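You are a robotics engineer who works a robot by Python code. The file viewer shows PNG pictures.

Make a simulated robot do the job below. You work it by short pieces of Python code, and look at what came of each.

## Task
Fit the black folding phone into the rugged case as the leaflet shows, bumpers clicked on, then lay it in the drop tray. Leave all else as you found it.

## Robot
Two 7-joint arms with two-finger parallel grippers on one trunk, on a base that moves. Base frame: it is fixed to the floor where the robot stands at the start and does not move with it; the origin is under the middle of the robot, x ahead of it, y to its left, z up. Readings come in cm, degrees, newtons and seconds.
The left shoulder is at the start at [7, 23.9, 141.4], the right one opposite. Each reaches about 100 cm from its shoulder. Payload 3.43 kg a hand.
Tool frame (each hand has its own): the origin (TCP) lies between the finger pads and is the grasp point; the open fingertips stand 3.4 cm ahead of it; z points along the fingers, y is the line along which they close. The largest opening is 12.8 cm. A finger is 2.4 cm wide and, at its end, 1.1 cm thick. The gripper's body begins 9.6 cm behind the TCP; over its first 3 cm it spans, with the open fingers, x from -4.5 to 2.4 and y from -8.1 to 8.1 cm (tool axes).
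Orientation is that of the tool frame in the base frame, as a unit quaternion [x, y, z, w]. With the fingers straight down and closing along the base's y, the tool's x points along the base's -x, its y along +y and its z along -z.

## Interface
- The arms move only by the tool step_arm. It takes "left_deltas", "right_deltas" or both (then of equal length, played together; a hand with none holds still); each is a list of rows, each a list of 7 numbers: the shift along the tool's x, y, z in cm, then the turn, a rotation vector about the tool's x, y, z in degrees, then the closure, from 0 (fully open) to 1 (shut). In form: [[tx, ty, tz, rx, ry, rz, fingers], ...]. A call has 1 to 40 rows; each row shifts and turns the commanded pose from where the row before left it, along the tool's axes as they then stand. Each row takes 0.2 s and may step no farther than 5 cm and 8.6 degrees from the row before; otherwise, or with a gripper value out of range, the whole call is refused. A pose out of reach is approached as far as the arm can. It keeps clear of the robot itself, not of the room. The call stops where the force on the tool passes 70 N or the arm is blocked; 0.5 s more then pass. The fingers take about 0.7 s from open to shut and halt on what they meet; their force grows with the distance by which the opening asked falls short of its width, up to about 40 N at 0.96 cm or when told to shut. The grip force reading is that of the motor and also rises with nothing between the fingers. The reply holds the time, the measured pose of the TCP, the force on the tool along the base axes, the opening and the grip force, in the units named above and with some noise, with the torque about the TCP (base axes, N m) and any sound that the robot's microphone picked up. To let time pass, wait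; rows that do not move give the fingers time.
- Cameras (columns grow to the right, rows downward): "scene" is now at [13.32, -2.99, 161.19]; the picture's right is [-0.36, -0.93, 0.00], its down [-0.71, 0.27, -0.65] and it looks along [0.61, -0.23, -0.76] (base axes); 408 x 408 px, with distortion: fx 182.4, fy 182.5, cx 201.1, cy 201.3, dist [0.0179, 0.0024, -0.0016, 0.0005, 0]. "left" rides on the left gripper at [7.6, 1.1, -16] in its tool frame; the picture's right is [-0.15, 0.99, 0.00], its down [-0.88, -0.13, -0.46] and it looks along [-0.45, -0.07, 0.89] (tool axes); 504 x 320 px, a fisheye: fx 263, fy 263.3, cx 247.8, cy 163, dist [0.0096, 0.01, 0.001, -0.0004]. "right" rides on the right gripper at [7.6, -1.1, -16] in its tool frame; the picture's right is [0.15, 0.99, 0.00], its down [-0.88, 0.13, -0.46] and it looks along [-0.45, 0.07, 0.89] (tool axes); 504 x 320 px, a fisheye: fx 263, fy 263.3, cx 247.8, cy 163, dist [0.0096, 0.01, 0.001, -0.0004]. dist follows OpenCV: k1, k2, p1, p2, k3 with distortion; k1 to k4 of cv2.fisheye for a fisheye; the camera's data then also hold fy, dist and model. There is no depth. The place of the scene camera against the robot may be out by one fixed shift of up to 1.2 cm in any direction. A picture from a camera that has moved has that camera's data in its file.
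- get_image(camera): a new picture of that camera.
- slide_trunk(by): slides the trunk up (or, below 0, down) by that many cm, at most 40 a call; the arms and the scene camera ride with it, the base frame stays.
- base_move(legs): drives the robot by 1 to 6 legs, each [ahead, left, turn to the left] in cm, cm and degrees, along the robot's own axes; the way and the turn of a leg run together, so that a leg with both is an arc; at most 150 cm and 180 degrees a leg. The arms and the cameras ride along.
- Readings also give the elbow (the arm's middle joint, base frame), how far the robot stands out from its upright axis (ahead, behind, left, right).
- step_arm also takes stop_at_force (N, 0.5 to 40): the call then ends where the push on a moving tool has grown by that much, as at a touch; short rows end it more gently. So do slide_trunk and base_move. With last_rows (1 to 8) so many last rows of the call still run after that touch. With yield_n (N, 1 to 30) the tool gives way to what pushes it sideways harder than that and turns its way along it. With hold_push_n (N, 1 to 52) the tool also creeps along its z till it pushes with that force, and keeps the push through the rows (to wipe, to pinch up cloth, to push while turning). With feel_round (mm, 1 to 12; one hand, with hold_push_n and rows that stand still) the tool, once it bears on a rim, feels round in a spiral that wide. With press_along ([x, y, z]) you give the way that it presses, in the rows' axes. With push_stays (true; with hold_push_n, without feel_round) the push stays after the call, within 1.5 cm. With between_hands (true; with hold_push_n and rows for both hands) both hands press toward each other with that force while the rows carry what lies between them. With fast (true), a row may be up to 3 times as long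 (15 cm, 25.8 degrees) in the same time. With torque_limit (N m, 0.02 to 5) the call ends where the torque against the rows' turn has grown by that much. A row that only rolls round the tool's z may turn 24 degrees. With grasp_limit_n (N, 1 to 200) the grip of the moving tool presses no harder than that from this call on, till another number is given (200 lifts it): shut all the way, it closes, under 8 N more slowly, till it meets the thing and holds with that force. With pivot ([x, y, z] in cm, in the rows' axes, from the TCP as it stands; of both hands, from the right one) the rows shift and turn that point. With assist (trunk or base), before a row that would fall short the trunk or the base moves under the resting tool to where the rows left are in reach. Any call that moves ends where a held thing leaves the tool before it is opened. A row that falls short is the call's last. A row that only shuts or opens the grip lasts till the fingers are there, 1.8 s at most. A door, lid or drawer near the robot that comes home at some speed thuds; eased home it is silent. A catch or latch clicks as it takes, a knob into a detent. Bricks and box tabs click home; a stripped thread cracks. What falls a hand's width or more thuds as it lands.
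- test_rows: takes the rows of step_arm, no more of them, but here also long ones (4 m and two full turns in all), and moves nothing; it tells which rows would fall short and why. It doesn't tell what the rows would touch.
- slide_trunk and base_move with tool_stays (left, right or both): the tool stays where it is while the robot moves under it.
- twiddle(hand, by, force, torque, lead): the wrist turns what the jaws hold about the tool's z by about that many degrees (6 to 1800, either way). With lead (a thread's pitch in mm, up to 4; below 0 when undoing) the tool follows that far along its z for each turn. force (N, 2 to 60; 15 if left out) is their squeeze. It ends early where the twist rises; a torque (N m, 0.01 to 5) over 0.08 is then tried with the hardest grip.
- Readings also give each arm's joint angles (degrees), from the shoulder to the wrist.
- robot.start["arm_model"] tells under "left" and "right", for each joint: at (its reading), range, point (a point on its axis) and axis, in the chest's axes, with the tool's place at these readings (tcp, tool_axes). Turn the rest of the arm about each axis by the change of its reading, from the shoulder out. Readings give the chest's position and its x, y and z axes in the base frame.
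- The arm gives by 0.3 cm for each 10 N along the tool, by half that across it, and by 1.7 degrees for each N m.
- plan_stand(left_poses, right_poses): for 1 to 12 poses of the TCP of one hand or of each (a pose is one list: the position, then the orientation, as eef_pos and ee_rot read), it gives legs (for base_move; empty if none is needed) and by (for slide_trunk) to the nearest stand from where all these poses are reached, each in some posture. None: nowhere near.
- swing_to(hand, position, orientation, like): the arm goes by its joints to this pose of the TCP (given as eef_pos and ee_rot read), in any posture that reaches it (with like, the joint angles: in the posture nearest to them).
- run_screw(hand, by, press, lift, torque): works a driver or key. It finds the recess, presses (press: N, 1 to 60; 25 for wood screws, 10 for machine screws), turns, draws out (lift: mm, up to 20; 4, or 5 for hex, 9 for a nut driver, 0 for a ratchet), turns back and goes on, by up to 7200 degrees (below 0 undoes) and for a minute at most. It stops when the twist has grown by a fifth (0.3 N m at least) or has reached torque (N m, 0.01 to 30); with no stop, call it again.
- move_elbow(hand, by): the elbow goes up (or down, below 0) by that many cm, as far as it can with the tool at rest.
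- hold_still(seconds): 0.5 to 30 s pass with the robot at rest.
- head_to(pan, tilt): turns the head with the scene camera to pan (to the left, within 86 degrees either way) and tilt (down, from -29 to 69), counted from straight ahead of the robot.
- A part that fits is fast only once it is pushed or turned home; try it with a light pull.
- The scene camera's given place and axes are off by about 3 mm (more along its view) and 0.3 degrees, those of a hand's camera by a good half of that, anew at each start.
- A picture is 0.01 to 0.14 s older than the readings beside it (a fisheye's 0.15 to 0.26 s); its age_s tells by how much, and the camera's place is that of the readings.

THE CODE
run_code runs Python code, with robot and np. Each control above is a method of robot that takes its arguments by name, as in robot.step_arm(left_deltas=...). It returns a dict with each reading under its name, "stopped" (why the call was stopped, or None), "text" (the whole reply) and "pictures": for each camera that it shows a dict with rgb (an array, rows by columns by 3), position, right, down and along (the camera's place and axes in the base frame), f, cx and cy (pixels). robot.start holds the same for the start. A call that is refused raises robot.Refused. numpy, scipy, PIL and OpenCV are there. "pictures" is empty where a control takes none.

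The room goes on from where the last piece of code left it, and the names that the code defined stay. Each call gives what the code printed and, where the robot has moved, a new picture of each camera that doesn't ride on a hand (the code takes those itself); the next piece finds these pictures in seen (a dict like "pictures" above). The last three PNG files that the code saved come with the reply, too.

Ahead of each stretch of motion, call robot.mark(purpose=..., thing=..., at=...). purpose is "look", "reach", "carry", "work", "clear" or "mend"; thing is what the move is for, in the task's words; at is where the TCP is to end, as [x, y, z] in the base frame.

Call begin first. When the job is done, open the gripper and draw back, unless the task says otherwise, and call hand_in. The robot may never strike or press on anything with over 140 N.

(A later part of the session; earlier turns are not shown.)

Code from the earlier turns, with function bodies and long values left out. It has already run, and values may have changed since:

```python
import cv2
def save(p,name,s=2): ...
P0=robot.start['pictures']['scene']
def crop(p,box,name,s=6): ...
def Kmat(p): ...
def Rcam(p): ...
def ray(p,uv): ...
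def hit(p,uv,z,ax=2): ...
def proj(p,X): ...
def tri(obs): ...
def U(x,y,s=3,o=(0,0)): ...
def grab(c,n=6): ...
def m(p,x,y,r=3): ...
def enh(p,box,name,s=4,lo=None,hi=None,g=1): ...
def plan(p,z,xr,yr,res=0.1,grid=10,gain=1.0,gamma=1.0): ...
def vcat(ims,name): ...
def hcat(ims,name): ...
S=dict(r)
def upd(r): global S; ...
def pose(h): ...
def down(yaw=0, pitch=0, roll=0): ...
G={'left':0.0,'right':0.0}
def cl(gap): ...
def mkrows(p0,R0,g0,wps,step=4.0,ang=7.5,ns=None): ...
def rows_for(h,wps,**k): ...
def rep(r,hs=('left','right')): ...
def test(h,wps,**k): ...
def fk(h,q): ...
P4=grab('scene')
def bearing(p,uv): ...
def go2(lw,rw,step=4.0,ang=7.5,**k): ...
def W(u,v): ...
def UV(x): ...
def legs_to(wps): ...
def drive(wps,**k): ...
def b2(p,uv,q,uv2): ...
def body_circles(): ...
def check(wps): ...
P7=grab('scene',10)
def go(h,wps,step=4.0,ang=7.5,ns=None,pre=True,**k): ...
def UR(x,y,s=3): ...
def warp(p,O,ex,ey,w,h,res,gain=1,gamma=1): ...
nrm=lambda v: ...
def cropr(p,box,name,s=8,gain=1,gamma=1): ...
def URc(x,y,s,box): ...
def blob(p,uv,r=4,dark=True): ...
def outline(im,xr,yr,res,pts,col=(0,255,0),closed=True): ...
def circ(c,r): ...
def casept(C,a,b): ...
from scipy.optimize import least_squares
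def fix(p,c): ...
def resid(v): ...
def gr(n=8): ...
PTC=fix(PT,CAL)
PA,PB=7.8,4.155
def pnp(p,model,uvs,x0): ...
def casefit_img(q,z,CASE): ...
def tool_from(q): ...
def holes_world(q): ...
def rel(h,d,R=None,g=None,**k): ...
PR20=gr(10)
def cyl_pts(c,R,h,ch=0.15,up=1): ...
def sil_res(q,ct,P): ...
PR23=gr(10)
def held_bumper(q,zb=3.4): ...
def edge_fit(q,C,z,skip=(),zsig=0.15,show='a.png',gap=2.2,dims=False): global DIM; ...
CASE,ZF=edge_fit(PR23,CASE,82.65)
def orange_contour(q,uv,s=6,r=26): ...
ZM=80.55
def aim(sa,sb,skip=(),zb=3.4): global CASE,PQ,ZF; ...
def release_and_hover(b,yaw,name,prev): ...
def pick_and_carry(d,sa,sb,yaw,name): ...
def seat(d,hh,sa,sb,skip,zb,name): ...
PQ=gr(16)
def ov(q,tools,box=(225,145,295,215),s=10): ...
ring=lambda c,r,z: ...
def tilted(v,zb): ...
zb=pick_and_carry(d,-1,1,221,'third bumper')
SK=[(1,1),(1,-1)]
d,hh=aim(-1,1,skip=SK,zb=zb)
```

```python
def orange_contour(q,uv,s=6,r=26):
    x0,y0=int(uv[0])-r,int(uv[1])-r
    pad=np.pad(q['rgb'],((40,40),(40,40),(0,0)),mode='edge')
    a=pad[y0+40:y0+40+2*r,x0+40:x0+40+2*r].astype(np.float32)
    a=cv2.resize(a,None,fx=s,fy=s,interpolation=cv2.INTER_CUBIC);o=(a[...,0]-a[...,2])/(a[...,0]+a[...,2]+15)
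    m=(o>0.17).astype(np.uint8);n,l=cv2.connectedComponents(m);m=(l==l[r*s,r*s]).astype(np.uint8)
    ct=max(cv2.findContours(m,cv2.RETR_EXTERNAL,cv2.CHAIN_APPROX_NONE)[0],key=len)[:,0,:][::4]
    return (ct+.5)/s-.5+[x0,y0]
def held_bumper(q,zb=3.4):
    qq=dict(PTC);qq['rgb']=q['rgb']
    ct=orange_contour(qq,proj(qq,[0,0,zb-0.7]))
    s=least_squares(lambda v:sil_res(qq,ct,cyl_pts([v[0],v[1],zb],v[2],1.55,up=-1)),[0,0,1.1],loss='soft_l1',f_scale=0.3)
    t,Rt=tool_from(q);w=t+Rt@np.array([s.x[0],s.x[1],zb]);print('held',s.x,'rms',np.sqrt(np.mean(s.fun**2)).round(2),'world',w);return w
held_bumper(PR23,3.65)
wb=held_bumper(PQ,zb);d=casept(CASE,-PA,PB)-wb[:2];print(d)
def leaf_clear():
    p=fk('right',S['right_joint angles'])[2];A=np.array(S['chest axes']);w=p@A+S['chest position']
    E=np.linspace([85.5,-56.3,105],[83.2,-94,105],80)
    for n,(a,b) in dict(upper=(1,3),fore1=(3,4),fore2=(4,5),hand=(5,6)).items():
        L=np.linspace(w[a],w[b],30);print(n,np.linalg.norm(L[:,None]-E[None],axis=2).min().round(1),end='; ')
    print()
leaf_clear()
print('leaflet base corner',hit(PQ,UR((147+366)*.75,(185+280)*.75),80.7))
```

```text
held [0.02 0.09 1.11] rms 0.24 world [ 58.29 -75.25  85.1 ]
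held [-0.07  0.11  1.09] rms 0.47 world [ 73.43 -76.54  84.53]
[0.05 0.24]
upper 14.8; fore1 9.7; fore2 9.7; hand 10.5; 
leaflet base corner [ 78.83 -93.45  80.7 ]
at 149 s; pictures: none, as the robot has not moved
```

```python
def tipmove(dv,R1,zb,**k):
    p,R=pose('right');tip=p+R.apply([0,0,zb])+dv
    return go('right',[(tip-R1.apply([0,0,zb]),R1,None)],**k)
def bias(): return pose('right')[1].apply([-0.03,-0.045,0])[:2]
r=tipmove([*(d-bias()),-(hh-1.15)],down(221),zb,step=0.4,stop_at_force=4)
d,hh=aim(-1,1,skip=SK,zb=zb);print(d-bias())
```

```text
t 150.3 stopped: None
right [73.48, -76.13, 87.52] yaw,roll,pitch [-139.4     0.37   -0.35] F [0.9, 0.6, -0.4] T [0.0, -0.01, -0.01] gap 2.18 40.1 elbow [83.25, -43.57, 112.16] q [44.2, 33.7, -54.1, 84.8, 53.3, -91.7, 37.1]
  >> right joints allow a turn about the tool's z of: [190.0, -220.0]
  >> stops so far: 1
case [ 66.13 -71.53 175.99  82.64  -0.  ] n 162 rms 0.16
held [-0.06  0.11  1.1 ] rms 0.45 world [ 73.62 -76.3   83.77]
need [0.   0.08] height over frame 1.13
[0.05 0.06]
at 150 s; pictures: scene, a.png
```

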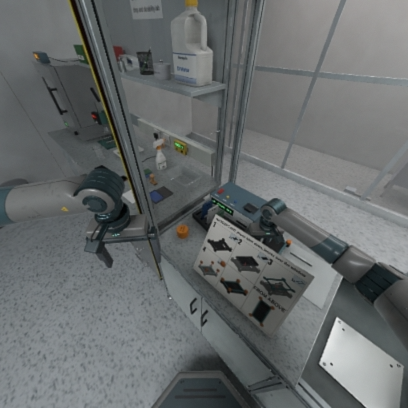

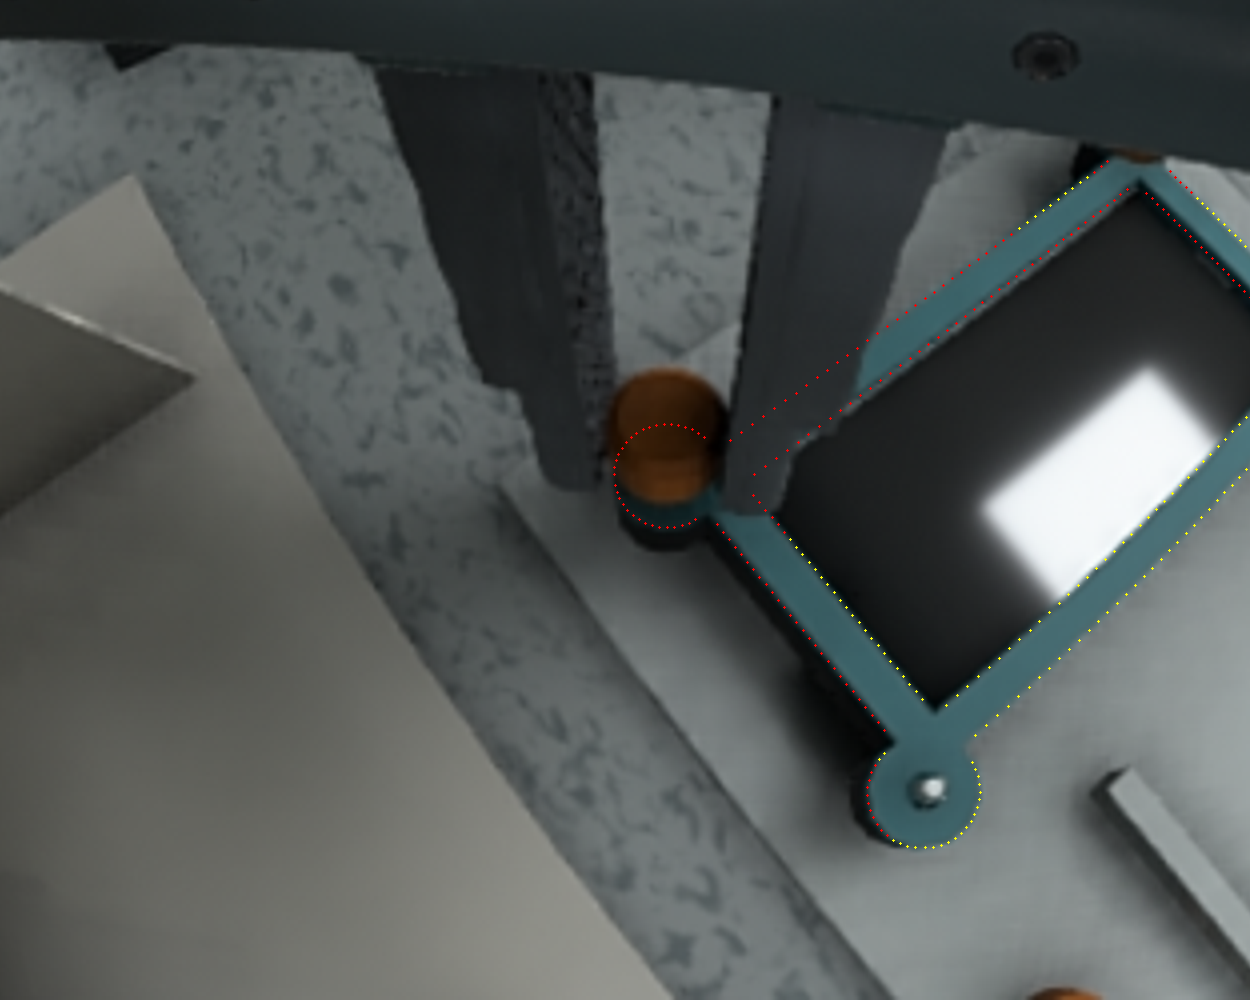

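```python
p,_=pose('right');c=(d-bias())*0.7
robot.mark(purpose="work", thing="third bumper", at=[float(p[0]),float(p[1]),86.4])
r=go('right',[(p+[*c,-0.12],None,None),(p+[*c,-1.8],None,None)],step=0.15,stop_at_force=6)
d,hh=aim(-1,1,skip=SK,zb=zb);print(d-bias())
```

```text
t 153.3 stopped: stopped in row 13 (right hand): the force on the tool changed by as much as was asked; the commanded pose now lies on the row's line, as far along as the tool got
right [73.64, -75.96, 86.31] yaw,roll,pitch [-139.14    0.25   -0.03] F [0.6, -1.0, -0.3] T [0.08, 0.04, 0.04] gap 2.18 39.7 elbow [83.63, -43.14, 111.63] q [43.3, 33.6, -54.3, 84.2, 52.4, -90.3, 36.7]
  >> right joints allow a turn about the tool's z of: [190.0, -220.0]
  >> heard: snap
  >> stops so far: 1
  >> stopped in row 13 (right hand): the force on the tool changed by as much as was asked; the commanded pose now lies on the row's line, as far along as the tool got
case [ 65.97 -71.53 176.3   82.78   0.  ] n 148 rms 0.15
held [-0.07  0.11  1.1 ] rms 0.51 world [ 73.55 -76.24  82.65]
need [-0.07  0.06] height over frame -0.13
[-0.01  0.04]
at 153 s; pictures: scene, a.png
```

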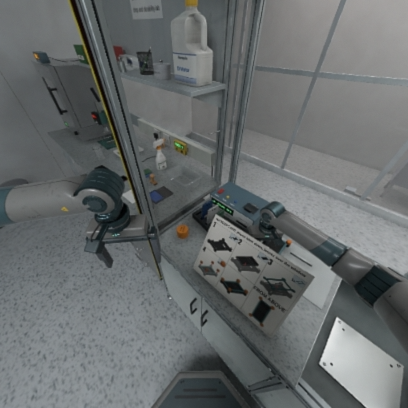

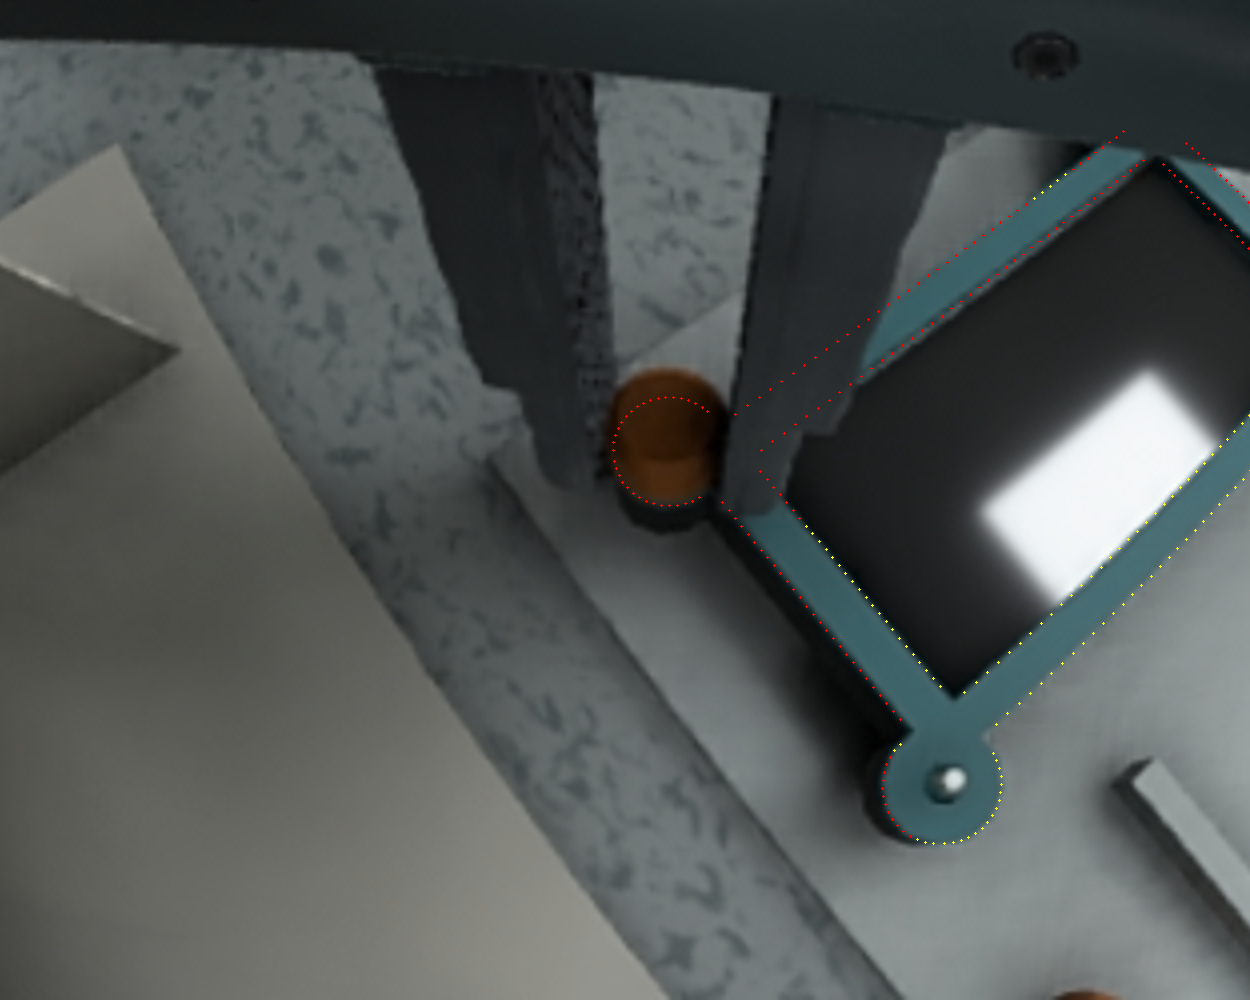

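```python
r=rel('right',[0,0,0.35],step=0.18,extra=3,pre=False)
assert r['right_mean force'][2]<-1.3
d=release_and_hover('b1',223,'fourth bumper','third bumper');print(d);leaf_clear()
```

```text
t 154.3 stopped: None
right [73.67, -75.93, 86.67] yaw,roll,pitch [-139.29    0.67   -0.48] F [0.1, -0.3, -3.6] T [-0.11, -0.2, 0.04] gap 2.18 40.0 elbow [83.69, -43.07, 111.98] q [43.3, 33.8, -54.0, 84.4, 53.0, -90.6, 36.7]
  >> left_mean force: [0.46, 0.01, 0.05]
  >> right_mean force: [-0.47, -0.05, -3.12]
  >> right joints allow a turn about the tool's z of: [190.0, -220.0]
  >> stops so far: 1
t 155.0 stopped: None
right [73.65, -76.0, 86.82] yaw,roll,pitch [-139.25    0.33   -0.24] F [0.2, 0.1, 0.0] T [0.0, -0.01, -0.03] gap 3.54 0.2 elbow [84.0, -43.41, 111.94] q [43.5, 33.6, -54.2, 84.3, 52.7, -90.9, 36.8]
  >> right joints allow a turn about the tool's z of: [190.0, -220.0]
  >> stops so far: 1
t 156.9 stopped: None
right [75.3, -61.51, 85.85] yaw,roll,pitch [-136.93    0.15   -0.06] F [-0.3, 0.1, 0.7] T [0.0, 0.01, 0.0] gap 3.54 0.1 elbow [85.02, -28.83, 114.21] q [31.2, 51.0, -50.3, 101.3, 55.6, -85.6, 35.2]
  >> right joints allow a turn about the tool's z of: [180.0, -220.0]
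  >> stops so far: 1
bumper [ 75.38 -61.37] tip [ 75.33 -61.47  82.43] rms 0.25
[0.05 0.1 ]
upper 28.4; fore1 19.3; fore2 10.1; hand 9.6;
at 157 s; pictures: scene, r.png
```

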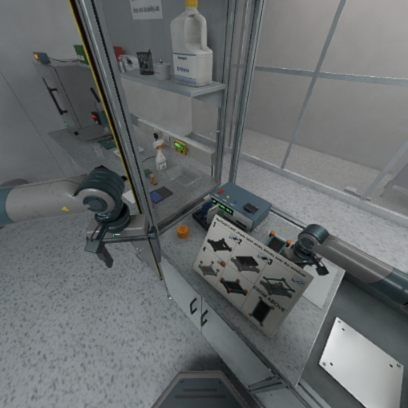

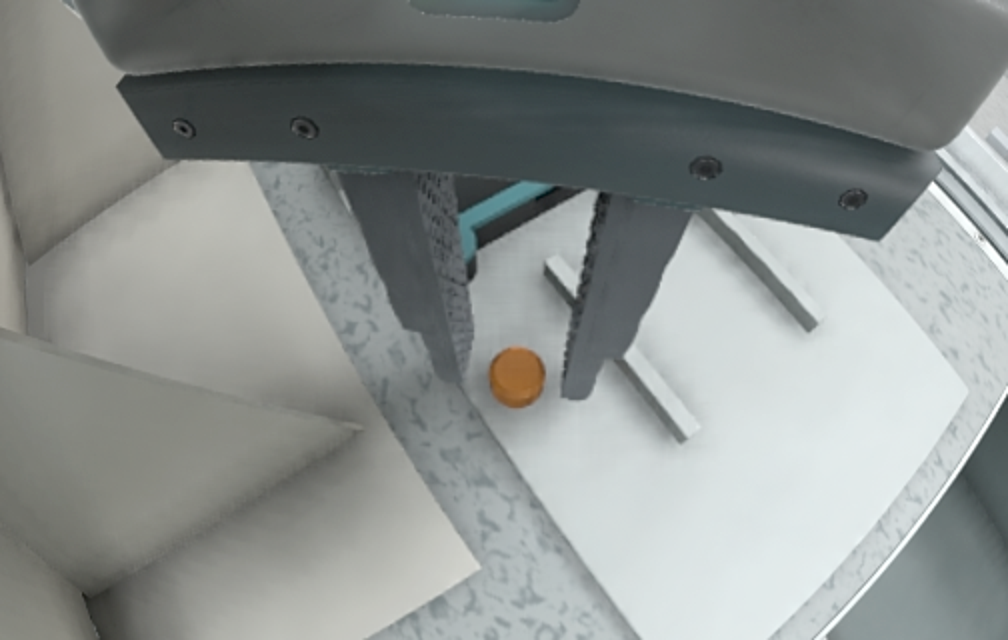

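```python
G['right']=cl(3.1)
zb=pick_and_carry(d,-1,-1,221,'fourth bumper');zb-=0.08;print(zb)
SK=[(1,1),(1,-1),(-1,1)]
d,hh=aim(-1,-1,skip=SK,zb=zb);print(d-bias());leaf_clear()
```

```text
t 158.2 stopped: None
right [75.43, -61.39, 84.13] yaw,roll,pitch [-136.93    0.15   -0.06] F [0.0, 0.5, 0.2] T [-0.02, 0.01, 0.0] gap 3.08 0.0 elbow [85.57, -29.38, 113.35] q [30.3, 50.2, -50.8, 99.2, 54.6, -83.9, 34.3]
  >> right joints allow a turn about the tool's z of: [210.0, -220.0]
  >> stops so far: 1
t 158.8 stopped: None
right [75.43, -61.38, 84.12] yaw,roll,pitch [-136.82    0.19   -0.17] F [-0.2, -0.3, 0.4] T [0.0, 0.01, 0.01] gap 2.15 39.6 elbow [85.57, -29.38, 113.35] q [30.3, 50.2, -50.7, 99.1, 54.7, -83.8, 34.2]
  >> left_mean force: [-0.07, 0.38, -0.04]
  >> right_mean force: [0.02, -0.03, 0.49]
  >> right joints allow a turn about the tool's z of: [210.0, -220.0]
  >> stops so far: 1
t 160.4 stopped: None
right [74.2, -67.75, 88.19] yaw,roll,pitch [-138.78   -0.38    0.35] F [0.4, -0.5, -0.1] T [0.05, -0.02, 0.02] gap 2.15 39.9 elbow [84.14, -35.01, 112.92] q [37.4, 43.9, -50.7, 96.8, 54.4, -91.3, 37.7]
  >> right joints allow a turn about the tool's z of: [160.0, -220.0]
  >> stops so far: 1
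3.7668344644566853
case [ 59.4  -71.29 178.26  82.72   0.06] n 3 rms 0.0
held [-0.1   0.11  1.12] rms 0.77 world [ 74.06 -68.    84.44]
need [-6.73  0.63] height over frame 1.72
[-6.68  0.61]
upper 22.8; fore1 14.4; fore2 10.7; hand 10.3;
at 160 s; pictures: scene, a.png
```

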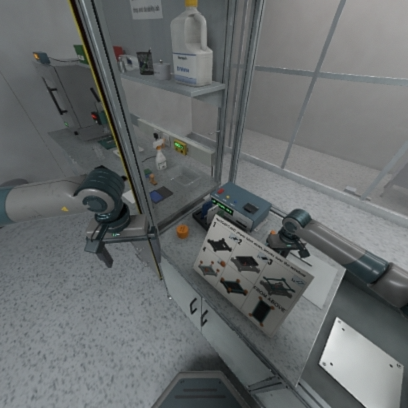

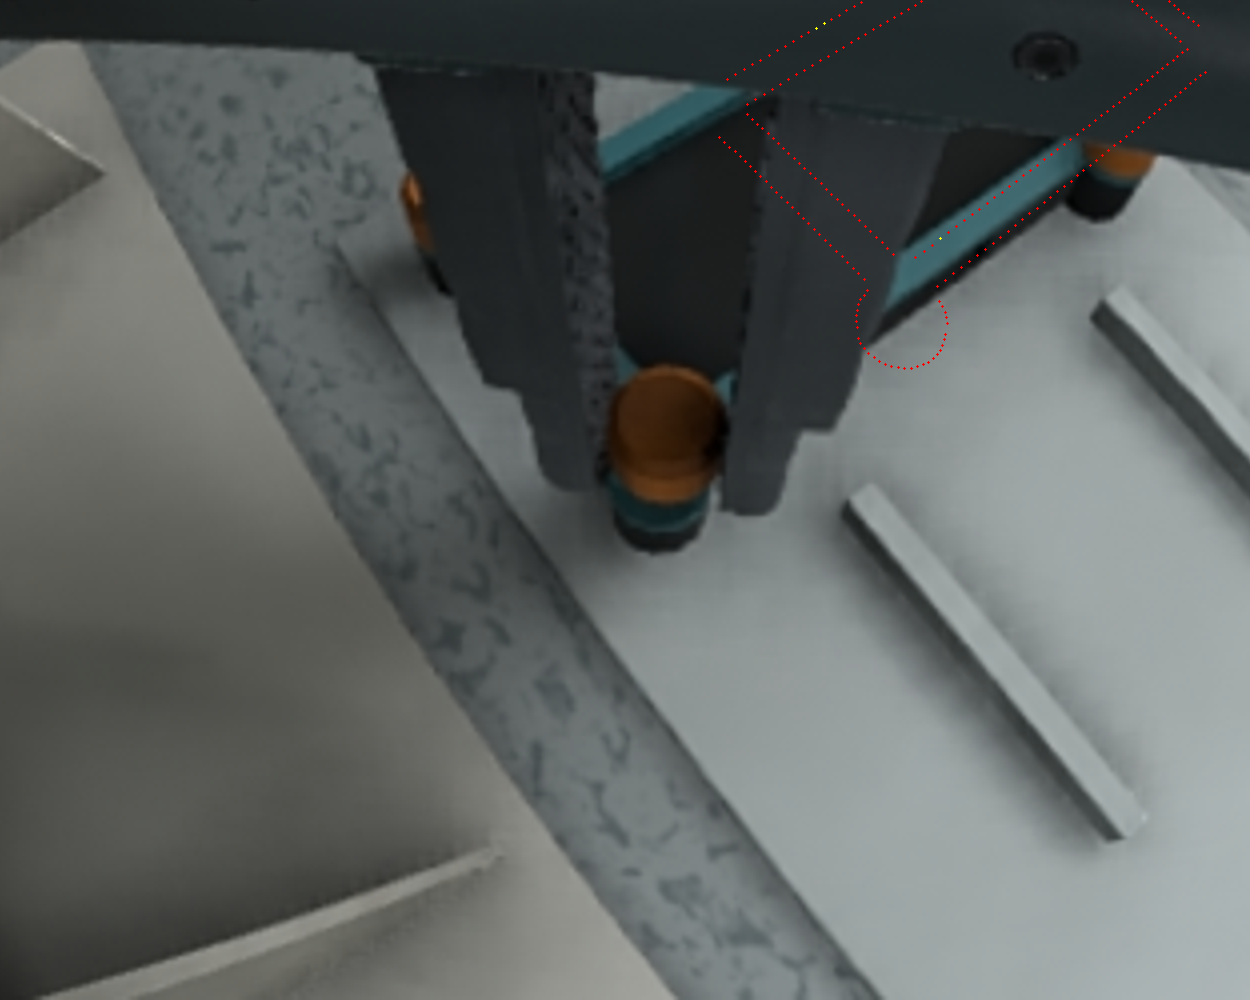

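```python
CASE=(65.97,-71.53,176.3)
def boss_fit(q,c0,zbase=80.55):
    _,Rt=tool_from(q);a0=np.arctan2(*(q['position'][:2]-c0)[::-1]);c=np.array(c0,float);g=q['rgb'].astype(np.float32).mean(2)
    for rng in (0.55,0.3,0.25):
        pts=[]
        for a in a0+np.radians(np.arange(-55,56,5)):
            rs=1.1+np.linspace(-rng,rng,41);X=np.c_[c[0]+rs*np.cos(a),c[1]+rs*np.sin(a),np.full(41,zbase)]
            uv=proj(q,X).astype(np.float32);f=cv2.remap(g,uv[:,:1],uv[:,1:],cv2.INTER_CUBIC)[:,0]
            th=(f.min()+f[-5:].mean())/2;j=np.where((f[:-1]<th)&(f[1:]>=th))[0]
            if len(j): j=j[-1];pts.append(X[j,:2]+(th-f[j])/(f[j+1]-f[j])*(X[j+1,:2]-X[j,:2]))
        pts=np.array(pts);s=least_squares(lambda v:np.linalg.norm(pts-v,axis=1)-1.09,c,loss='soft_l1',f_scale=0.03);c=s.x
    print('boss',c,np.sqrt(np.mean(s.fun**2)).round(3));return c
def aim4(q):
    c=boss_fit(q,casept(CASE,-PA,-PB));wb=held_bumper(q,zb)
    ov(q,[(ring(c,1.1,82.7),(0,255,0)),(ring(c,1.1,ZM),(0,0,255)),(ring(wb,1.1,wb[2]),(255,255,0)),(ring(wb,0.93,wb[2]+1.5),(255,255,0))],box=(220,145,295,225),s=11).save('a.png')
    print('need',c-wb[:2],wb[2]-82.7);return c-wb[:2],wb[2]-82.7
d,hh=aim4(PQ)
# check of this method against the frame fit on an earlier full view
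C_,z_=edge_fit(PR20,(66.12,-71.56,175.68),82.8,gap=9.2,show=None)
print(casept(C_,PA,-PB));
```

```text
boss [ 74.09 -68.09] 0.015
held [-0.1   0.11  1.12] rms 0.77 world [ 74.06 -68.    84.44]
need [ 0.03 -0.09] 1.74458934456311
case [ 66.12 -71.56 175.67  82.93   0.  ] n 327 rms 0.15
[ 58.65 -66.82]
at 160 s; pictures: a.png
```

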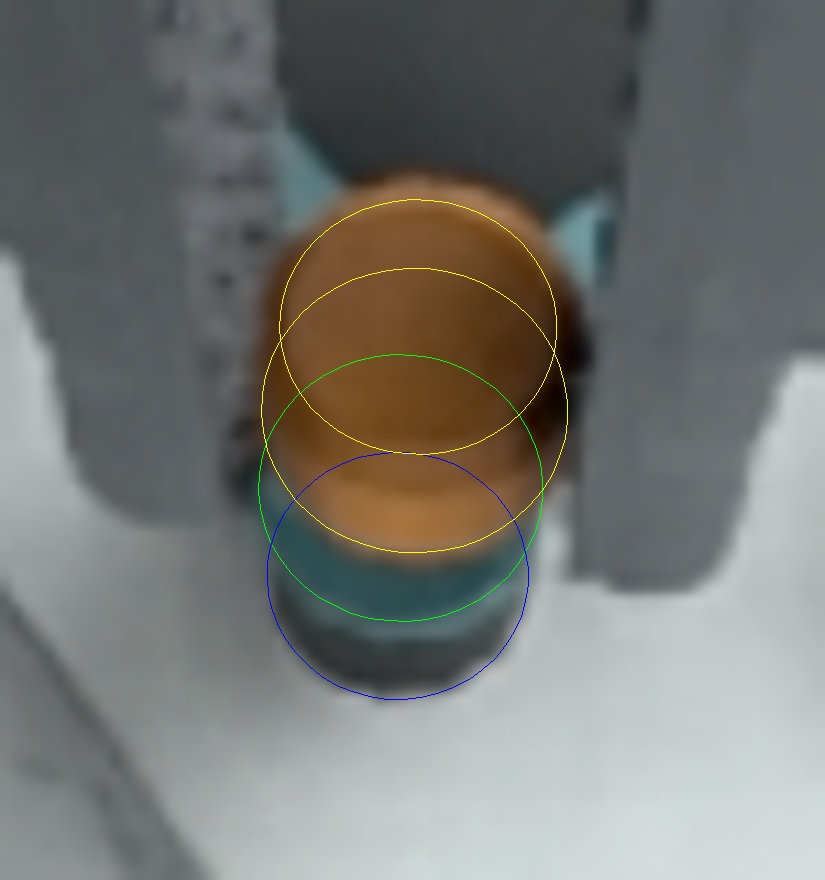

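```python
r=rel('right',[*(d-bias()),-(hh-1.15)],step=0.35,stop_at_force=4)
PQ=gr(10);d,hh=aim4(PQ);print(d-bias())
```

```text
t 161.2 stopped: None
right [74.15, -67.67, 87.53] yaw,roll,pitch [-138.78   -0.38    0.35] F [0.3, 0.0, 0.7] T [-0.01, -0.01, -0.02] gap 2.15 40.4 elbow [84.1, -35.02, 112.74] q [37.1, 43.6, -50.9, 96.2, 54.0, -90.7, 37.5]
  >> right joints allow a turn about the tool's z of: [170.0, -220.0]
  >> stops so far: 1
boss [ 74.22 -67.79] 0.01
held [-0.08  0.11  1.12] rms 0.8 world [ 74.13 -68.01  83.74]
need [0.09 0.23] 1.0429231117544617
[0.14 0.21]
at 161 s; pictures: scene, a.png
```

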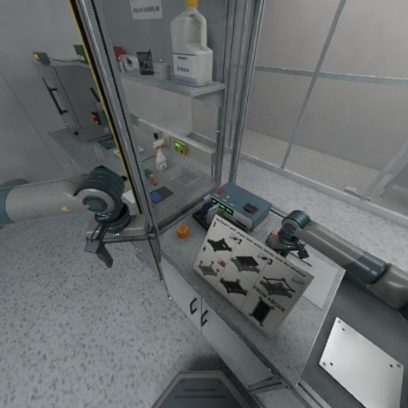

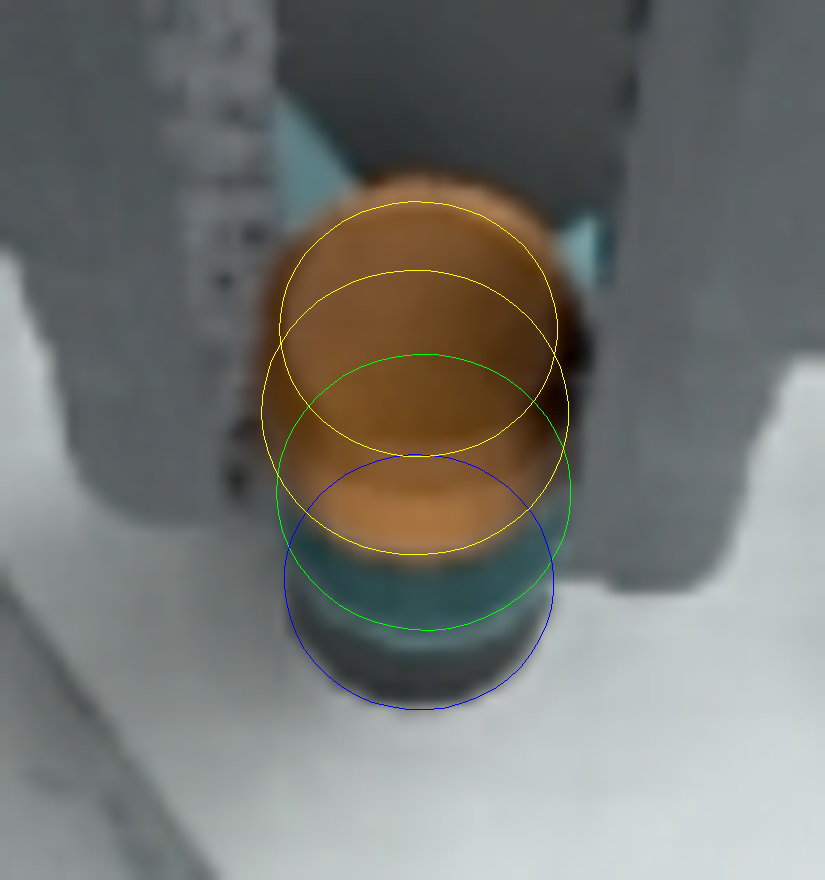

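```python
r=rel('right',[0.09,0.15,-0.1],step=0.35,stop_at_force=4)
PQ=gr(10);d,hh=aim4(PQ);print(d-bias())
```

```text
t 162.1 stopped: None
right [74.22, -67.55, 87.36] yaw,roll,pitch [-138.78   -0.38    0.35] F [0.2, 0.4, 0.0] T [-0.03, 0.02, -0.01] gap 2.15 40.0 elbow [84.01, -34.98, 112.74] q [36.9, 43.8, -50.9, 96.3, 54.0, -90.5, 37.4]
  >> right joints allow a turn about the tool's z of: [170.0, -220.0]
  >> stops so far: 1
boss [ 74.22 -67.85] 0.01
held [-0.06  0.11  1.11] rms 0.84 world [ 74.22 -67.89  83.66]
need [-0.01  0.04] 0.9643825389360217
[0.04 0.03]
at 162 s; pictures: scene, a.png
```

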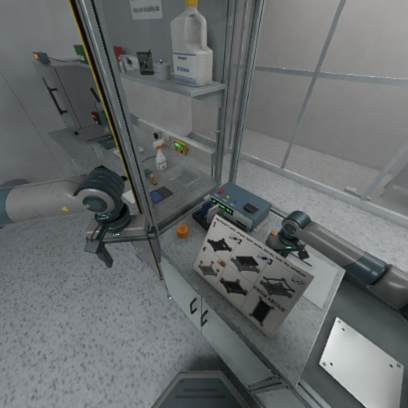

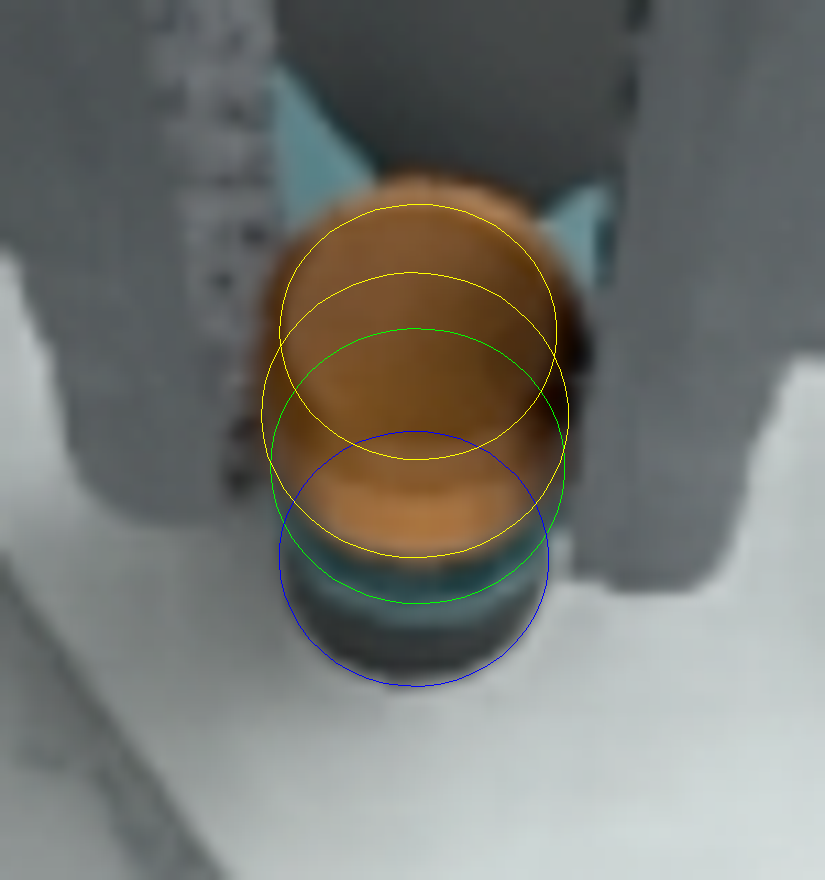

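```python
p,_=pose('right')
robot.mark(purpose="work", thing="fourth bumper", at=[float(p[0]),float(p[1]),86.4])
r=rel('right',[0,0,-1.8],step=0.15,stop_at_force=6)
PQ=gr(10);d,hh=aim4(PQ);print(d-bias())
```

```text
t 164.8 stopped: stopped in row 11 (right hand): the force on the tool changed by as much as was asked; the commanded pose now lies on the row's line, as far along as the tool got
right [74.3, -67.71, 86.3] yaw,roll,pitch [-138.78   -0.12    0.32] F [1.4, 2.2, 0.3] T [-0.06, 0.0, -0.04] gap 2.15 39.3 elbow [84.17, -35.3, 112.64] q [37.0, 43.5, -52.1, 94.8, 54.0, -88.8, 37.1]
  >> right joints allow a turn about the tool's z of: [200.0, -220.0]
  >> heard: snap
  >> stops so far: 1
  >> stopped in row 11 (right hand): the force on the tool changed by as much as was asked; the commanded pose now lies on the row's line, as far along as the tool got
boss [ 74.15 -67.82] 0.015
held [-0.07  0.11  1.11] rms 0.61 world [ 74.15 -67.88  82.58]
need [0.   0.06] -0.11745150178803954
[0.05 0.05]
at 165 s; pictures: scene, a.png
```

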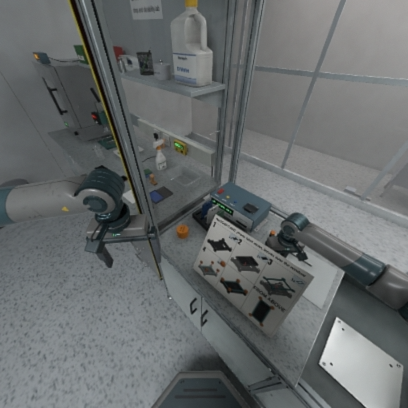

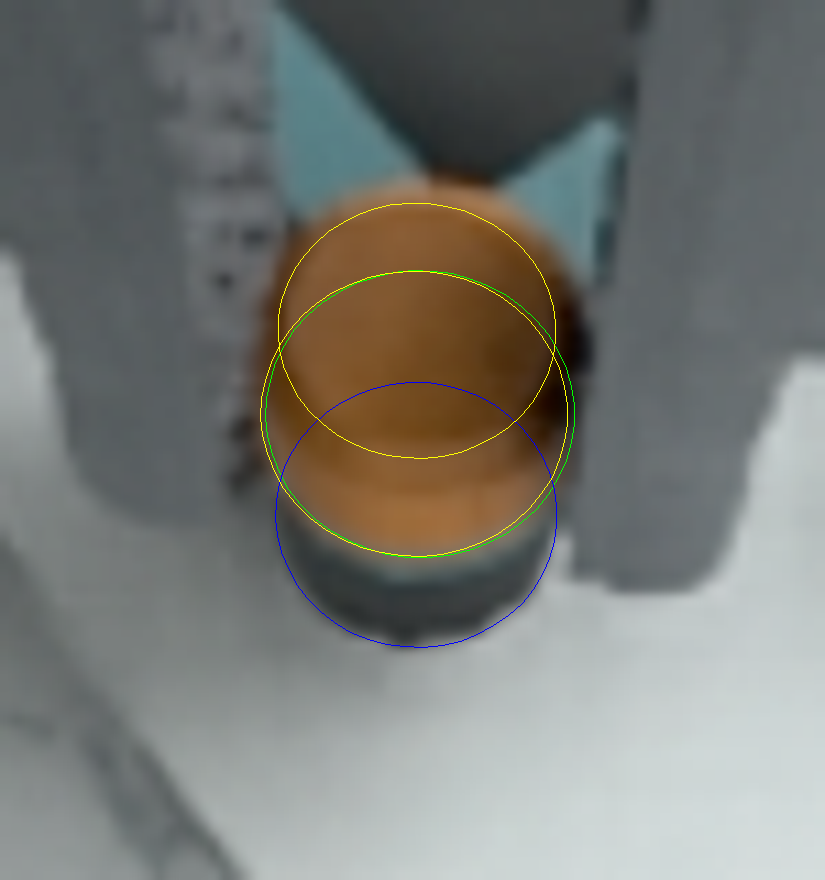

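```python
r=rel('right',[0,0,0.35],step=0.18,extra=3,pre=False)
assert r['right_mean force'][2]<-1.3
p,_=pose('right')
robot.mark(purpose="clear", thing="fourth bumper", at=[float(p[0]),float(p[1]),89.2])
go('right',[(p+[0,0,-0.25],None,None),(None,None,cl(3.6))],pre=False)
robot.mark(purpose="reach", thing="phone in its rugged case", at=[66.05,-71.45,84.3])
r=go('right',[([p[0],p[1],89.2],None,cl(4.2)),([66.05,-71.45,88.3],down(176.2),cl(10.2))],step=3)
PQ=gr(10);C_,z_=edge_fit(PQ,(66.05,-71.45,176.2),82.72,skip=SK+[(-1,-1)],gap=10.2,show=None);print(tool_from(PQ)[0])
cropr(PQ,(0,0,504,320),'r.png',3,1.2,.7)
```

```text
t 165.9 stopped: None
right [74.12, -67.79, 86.55] yaw,roll,pitch [-138.78   -0.15    0.07] F [-0.3, -0.4, -2.8] T [0.04, -0.13, 0.01] gap 2.15 40.2 elbow [83.87, -35.13, 112.88] q [37.1, 43.6, -52.1, 94.9, 54.3, -89.1, 37.1]
  >> left_mean force: [-0.18, -0.03, 0.34]
  >> right_mean force: [-0.53, -0.09, -3.27]
  >> right joints allow a turn about the tool's z of: [200.0, -220.0]
  >> stops so far: 1
t 166.7 stopped: None
right [74.24, -67.71, 86.34] yaw,roll,pitch [-139.14    0.03    0.25] F [0.8, 0.1, 0.7] T [0.0, -0.02, 0.03] gap 3.65 0.1 elbow [83.83, -34.97, 112.54] q [36.9, 43.6, -52.0, 95.0, 54.0, -88.8, 37.5]
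  >> right joints allow a turn about the tool's z of: [200.0, -220.0]
  >> stops so far: 1
t 168.9 stopped: None
right [65.83, -71.43, 88.44] yaw,roll,pitch [176.45  -0.11   0.  ] F [0.5, -0.1, 0.2] T [-0.03, -0.02, 0.03] gap 10.13 0.1 elbow [83.11, -42.31, 112.69] q [42.6, 34.9, -43.4, 76.7, 50.4, -93.2, 67.7]
  >> right joints allow a turn about the tool's z of: [170.0, -250.0]
  >> stops so far: 1
case [ 66.21 -71.4  176.42  82.65   0.  ] n 210 rms 0.14
[ 66.02 -71.56  88.46]
at 169 s; pictures: scene, r.png
```

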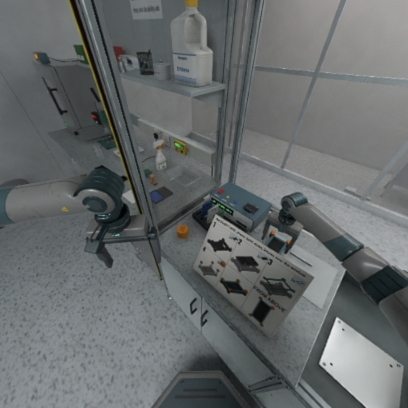

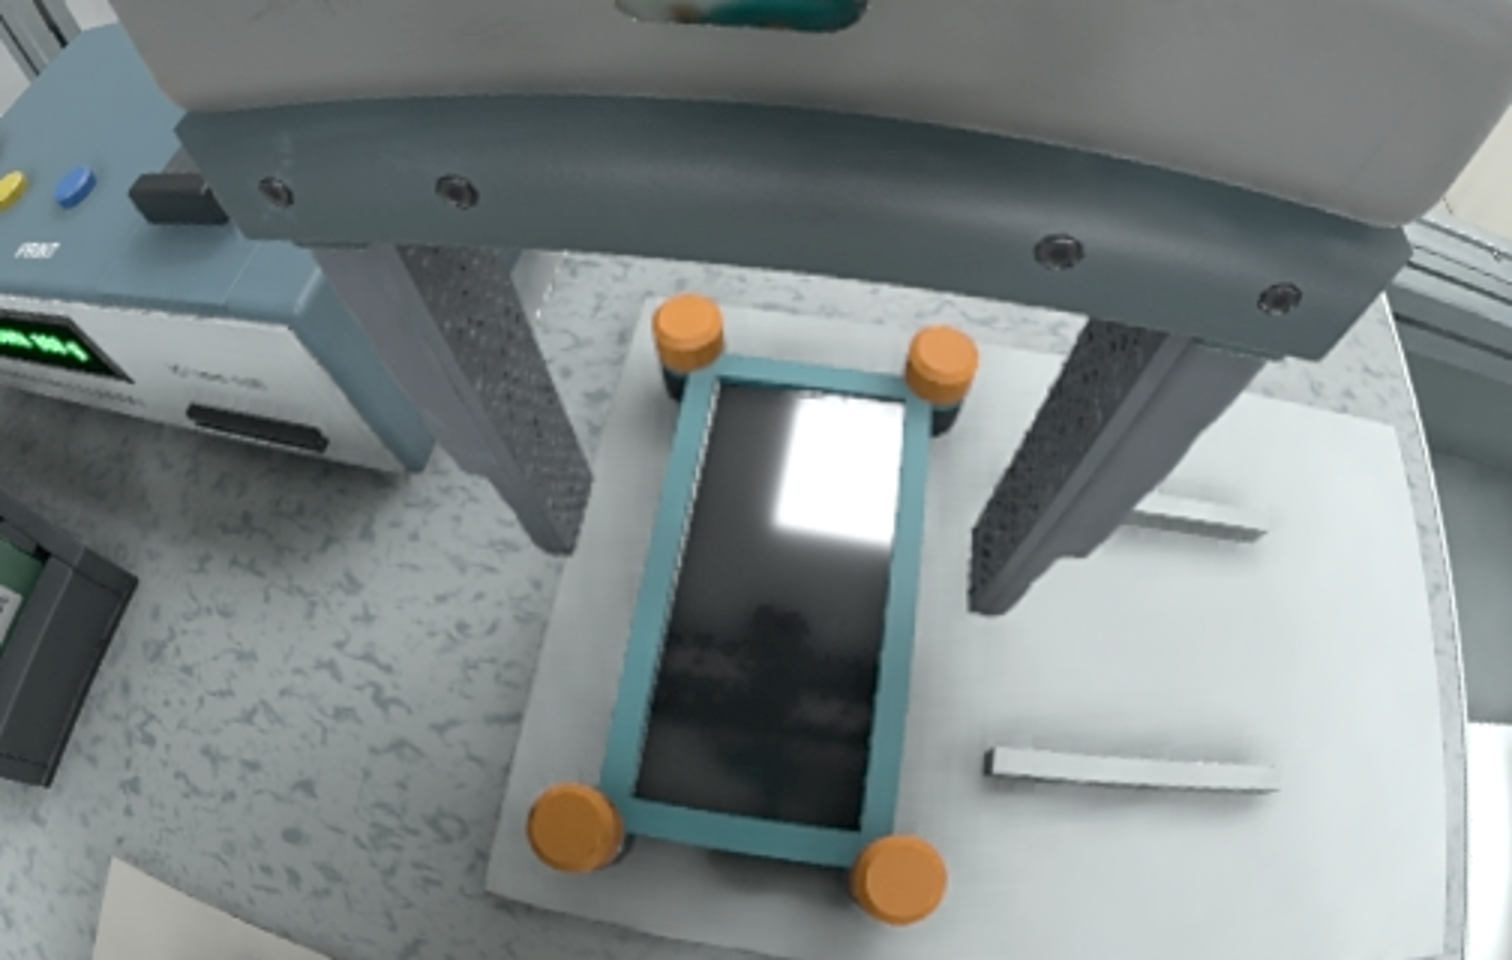

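```python
p,_=pose('right')
r=go('right',[([p[0]+0.17,p[1]+0.18,85.5],None,cl(9.6))],step=1.5)
p,_=pose('right')
r=go('right',[([p[0],p[1],84.4],None,None)],step=0.5,stop_at_force=5)
r=go('right',[(None,None,1.0)],pre=False,grasp_limit_n=32)
ZG=r['right_eef_pos'][2]
assert 7.4<r['right_finger_gap']<8.1
robot.mark(purpose="carry", thing="phone in its rugged case", at=[84,18,82.6])
r=go('right',[([p[0],p[1]+0.3,88],None,None)],step=1.8)
PQ=gr(6);cropr(PQ,(0,0,504,320),'r.png',2,1.2,.7)
for yaw in (174,140,110,84):
    wp=[([66,-62,92],down(174),None),([68,-30,93],down((174+yaw)/2),None),([83,15,92],down(yaw),None),([84,18,85],None,None),([84,18,82.3],None,None)]
    print(yaw);test('right',wp)
```

```text
t 169.8 stopped: None
right [66.29, -71.38, 85.53] yaw,roll,pitch [176.22  -0.24  -0.22] F [0.6, 0.3, 0.4] T [-0.01, -0.01, 0.01] gap 9.56 0.1 elbow [84.1, -42.53, 111.37] q [41.1, 33.9, -43.8, 73.9, 49.2, -90.2, 66.6]
  >> right joints allow a turn about the tool's z of: [170.0, -250.0]
  >> stops so far: 1
t 170.8 stopped: None
right [66.12, -71.32, 84.42] yaw,roll,pitch [176.22  -0.23  -0.11] F [0.5, 0.6, 0.1] T [0.02, 0.0, 0.01] gap 9.56 0.1 elbow [84.45, -42.68, 111.01] q [40.7, 33.4, -43.9, 72.4, 48.8, -88.9, 65.8]
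  >> right joints allow a turn about the tool's z of: [170.0, -250.0]
  >> stops so far: 1
t 172.0 stopped: None
right [66.11, -71.37, 84.41] yaw,roll,pitch [176.22  -0.23   0.01] F [-1.4, -2.4, -0.2] T [0.04, 0.0, -0.02] gap 7.78 31.4 elbow [84.45, -42.68, 111.01] q [40.7, 33.4, -43.9, 72.4, 48.7, -88.8, 65.9]
  >> left_mean force: [-0.07, -0.1, 0.1]
  >> right_mean force: [-0.22, -0.93, 0.37]
  >> right joints allow a turn about the tool's z of: [170.0, -250.0]
  >> stops so far: 1
t 173.2 stopped: None
right [66.27, -70.91, 87.78] yaw,roll,pitch [176.22  -0.    -0.11] F [0.2, -0.1, -3.8] T [0.0, 0.0, -0.02] gap 7.78 31.5 elbow [83.14, -41.56, 112.68] q [41.9, 35.7, -44.0, 77.5, 51.0, -92.5, 68.3]
  >> right joints allow a turn about the tool's z of: [170.0, -250.0]
  >> stops so far: 1
174
every row is in reach
140
every row is in reach
110
every row is in reach
84
every row is in reach
at 173 s; pictures: scene, r.png
```

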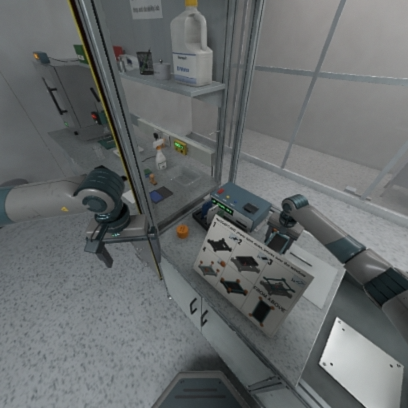

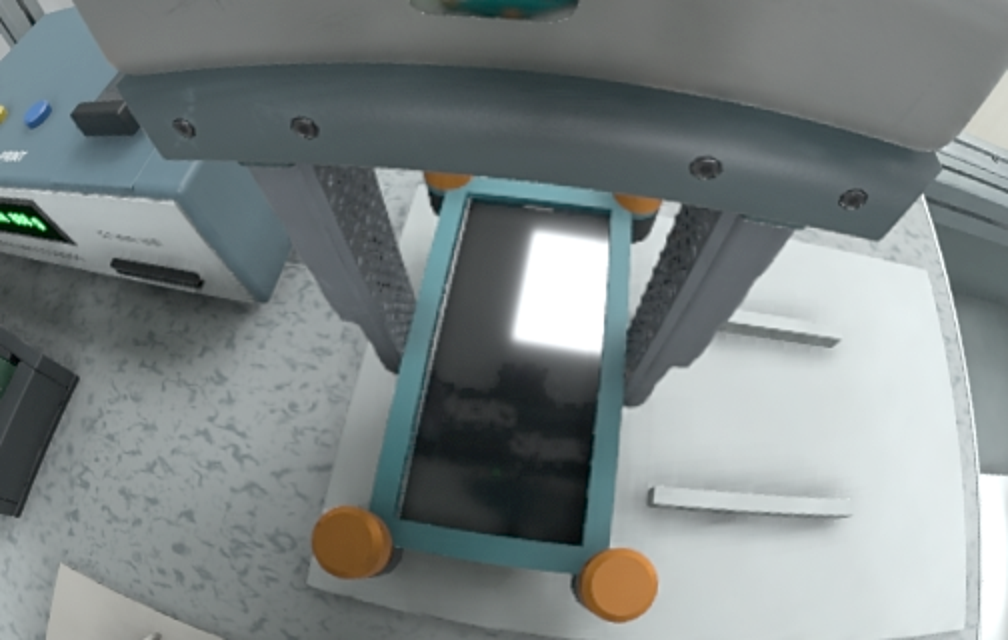

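```python
wp=[([66,-62,92],down(174),None),([68,-30,93],None,None),([82,14,92],None,None),([84,18.5,88],None,None),([84,18.5,85],None,None)]
r=go('right',wp,step=3.5)
PQ=gr(6);cropr(PQ,(0,0,504,320),'r.png',2,1.0,.8)
```

```text
t 181.4 stopped: None
right [84.22, 18.56, 85.31] yaw,roll,pitch [174.27  -0.21   0.35] F [1.3, 0.2, -3.8] T [-0.06, -0.01, -0.03] gap 7.78 31.3 elbow [104.63, -4.4, 123.61] q [126.6, 119.8, -146.0, 32.1, 100.5, -62.6, -36.5]
  >> right joints allow a turn about the tool's z of: [200.0, -130.0]
  >> stops so far: 1
at 181 s; pictures: scene, r.png
```

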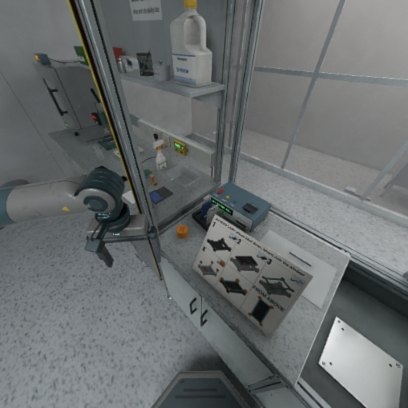

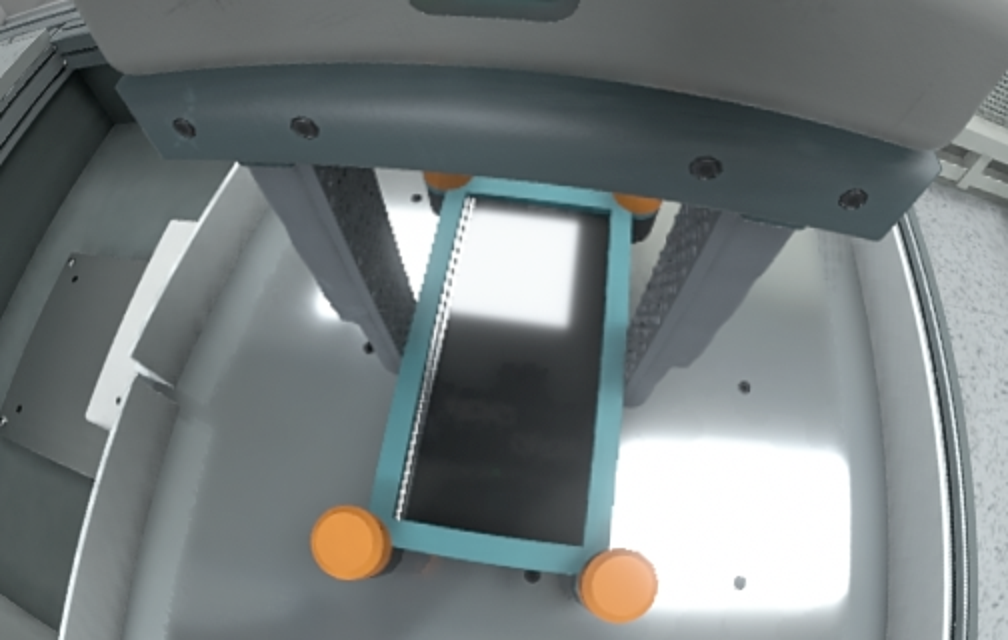

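```python
r=go('right',[([84.6,18,83.4],down(174.2),None)],step=0.8,stop_at_force=5)
if not r['stopped']:
    r=rel('right',[0,0,-1.5],step=0.2,stop_at_force=5)
assert r['stopped'] and 82.2<r['right_eef_pos'][2]<83.3
p,_=pose('right')
robot.mark(purpose="clear", thing="phone in its rugged case", at=[90,8,102])
r=go('right',[(None,None,cl(10.5))],pre=False)
r=go('right',[([p[0],p[1],89],None,None),([90,10,102],None,0.0)],step=3)
PQ=gr(10);cropr(PQ,(0,0,504,320),'r.png',3,1.0,.8)
PS=grab('scene',8);save(PS,'s1.png',3)
```

```text
t 182.9 stopped: None
right [84.37, 17.81, 83.43] yaw,roll,pitch [174.15   0.22  -0.13] F [-0.1, 0.2, -3.9] T [0.0, -0.02, 0.01] gap 7.78 31.4 elbow [104.67, -5.34, 121.8] q [132.8, 121.3, -144.5, 29.3, 93.7, -64.2, -37.5]
  >> right joints allow a turn about the tool's z of: [210.0, -130.0]
  >> stops so far: 1
t 184.7 stopped: stopped in row 6 (right hand): the force on the tool changed by as much as was asked; the commanded pose now lies on the row's line, as far along as the tool got
right [84.41, 17.98, 82.68] yaw,roll,pitch [174.27  -0.12  -0.11] F [-0.1, 1.0, -2.6] T [0.03, 0.04, -0.04] gap 7.78 31.8 elbow [104.14, -6.3, 120.08] q [137.7, 122.9, -137.4, 27.2, 82.5, -66.8, -38.6]
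  >> right joints allow a turn about the tool's z of: [210.0, -130.0]
  >> stops so far: 1
  >> stopped in row 6 (right hand): the force on the tool changed by as much as was asked; the commanded pose now lies on the row's line, as far along as the tool got
t 185.7 stopped: None
right [84.28, 17.85, 82.67] yaw,roll,pitch [174.16  -0.13  -0.22] F [-1.2, 0.1, 1.0] T [0.02, -0.03, 0.03] gap 10.48 0.0 elbow [103.74, -6.2, 120.13] q [138.6, 122.7, -137.9, 26.2, 82.4, -66.9, -39.1]
  >> left_mean force: [-0.15, -0.02, -0.11]
  >> right_mean force: [0.07, 0.02, -0.63]
  >> right joints allow a turn about the tool's z of: [210.0, -130.0]
  >> stops so far: 1
t 188.2 stopped: None
right [90.0, 10.16, 102.11] yaw,roll,pitch [174.16  -0.02  -0.34] F [0.2, -0.6, 0.1] T [-0.04, 0.0, 0.0] gap 12.79 0.1 elbow [121.98, -0.77, 130.08] q [103.1, 139.6, -104.0, 85.1, 80.5, -84.1, -7.6]
  >> right joints allow a turn about the tool's z of: [190.0, -160.0]
  >> stops so far: 1
at 188 s; pictures: scene, r.png, s1.png
```

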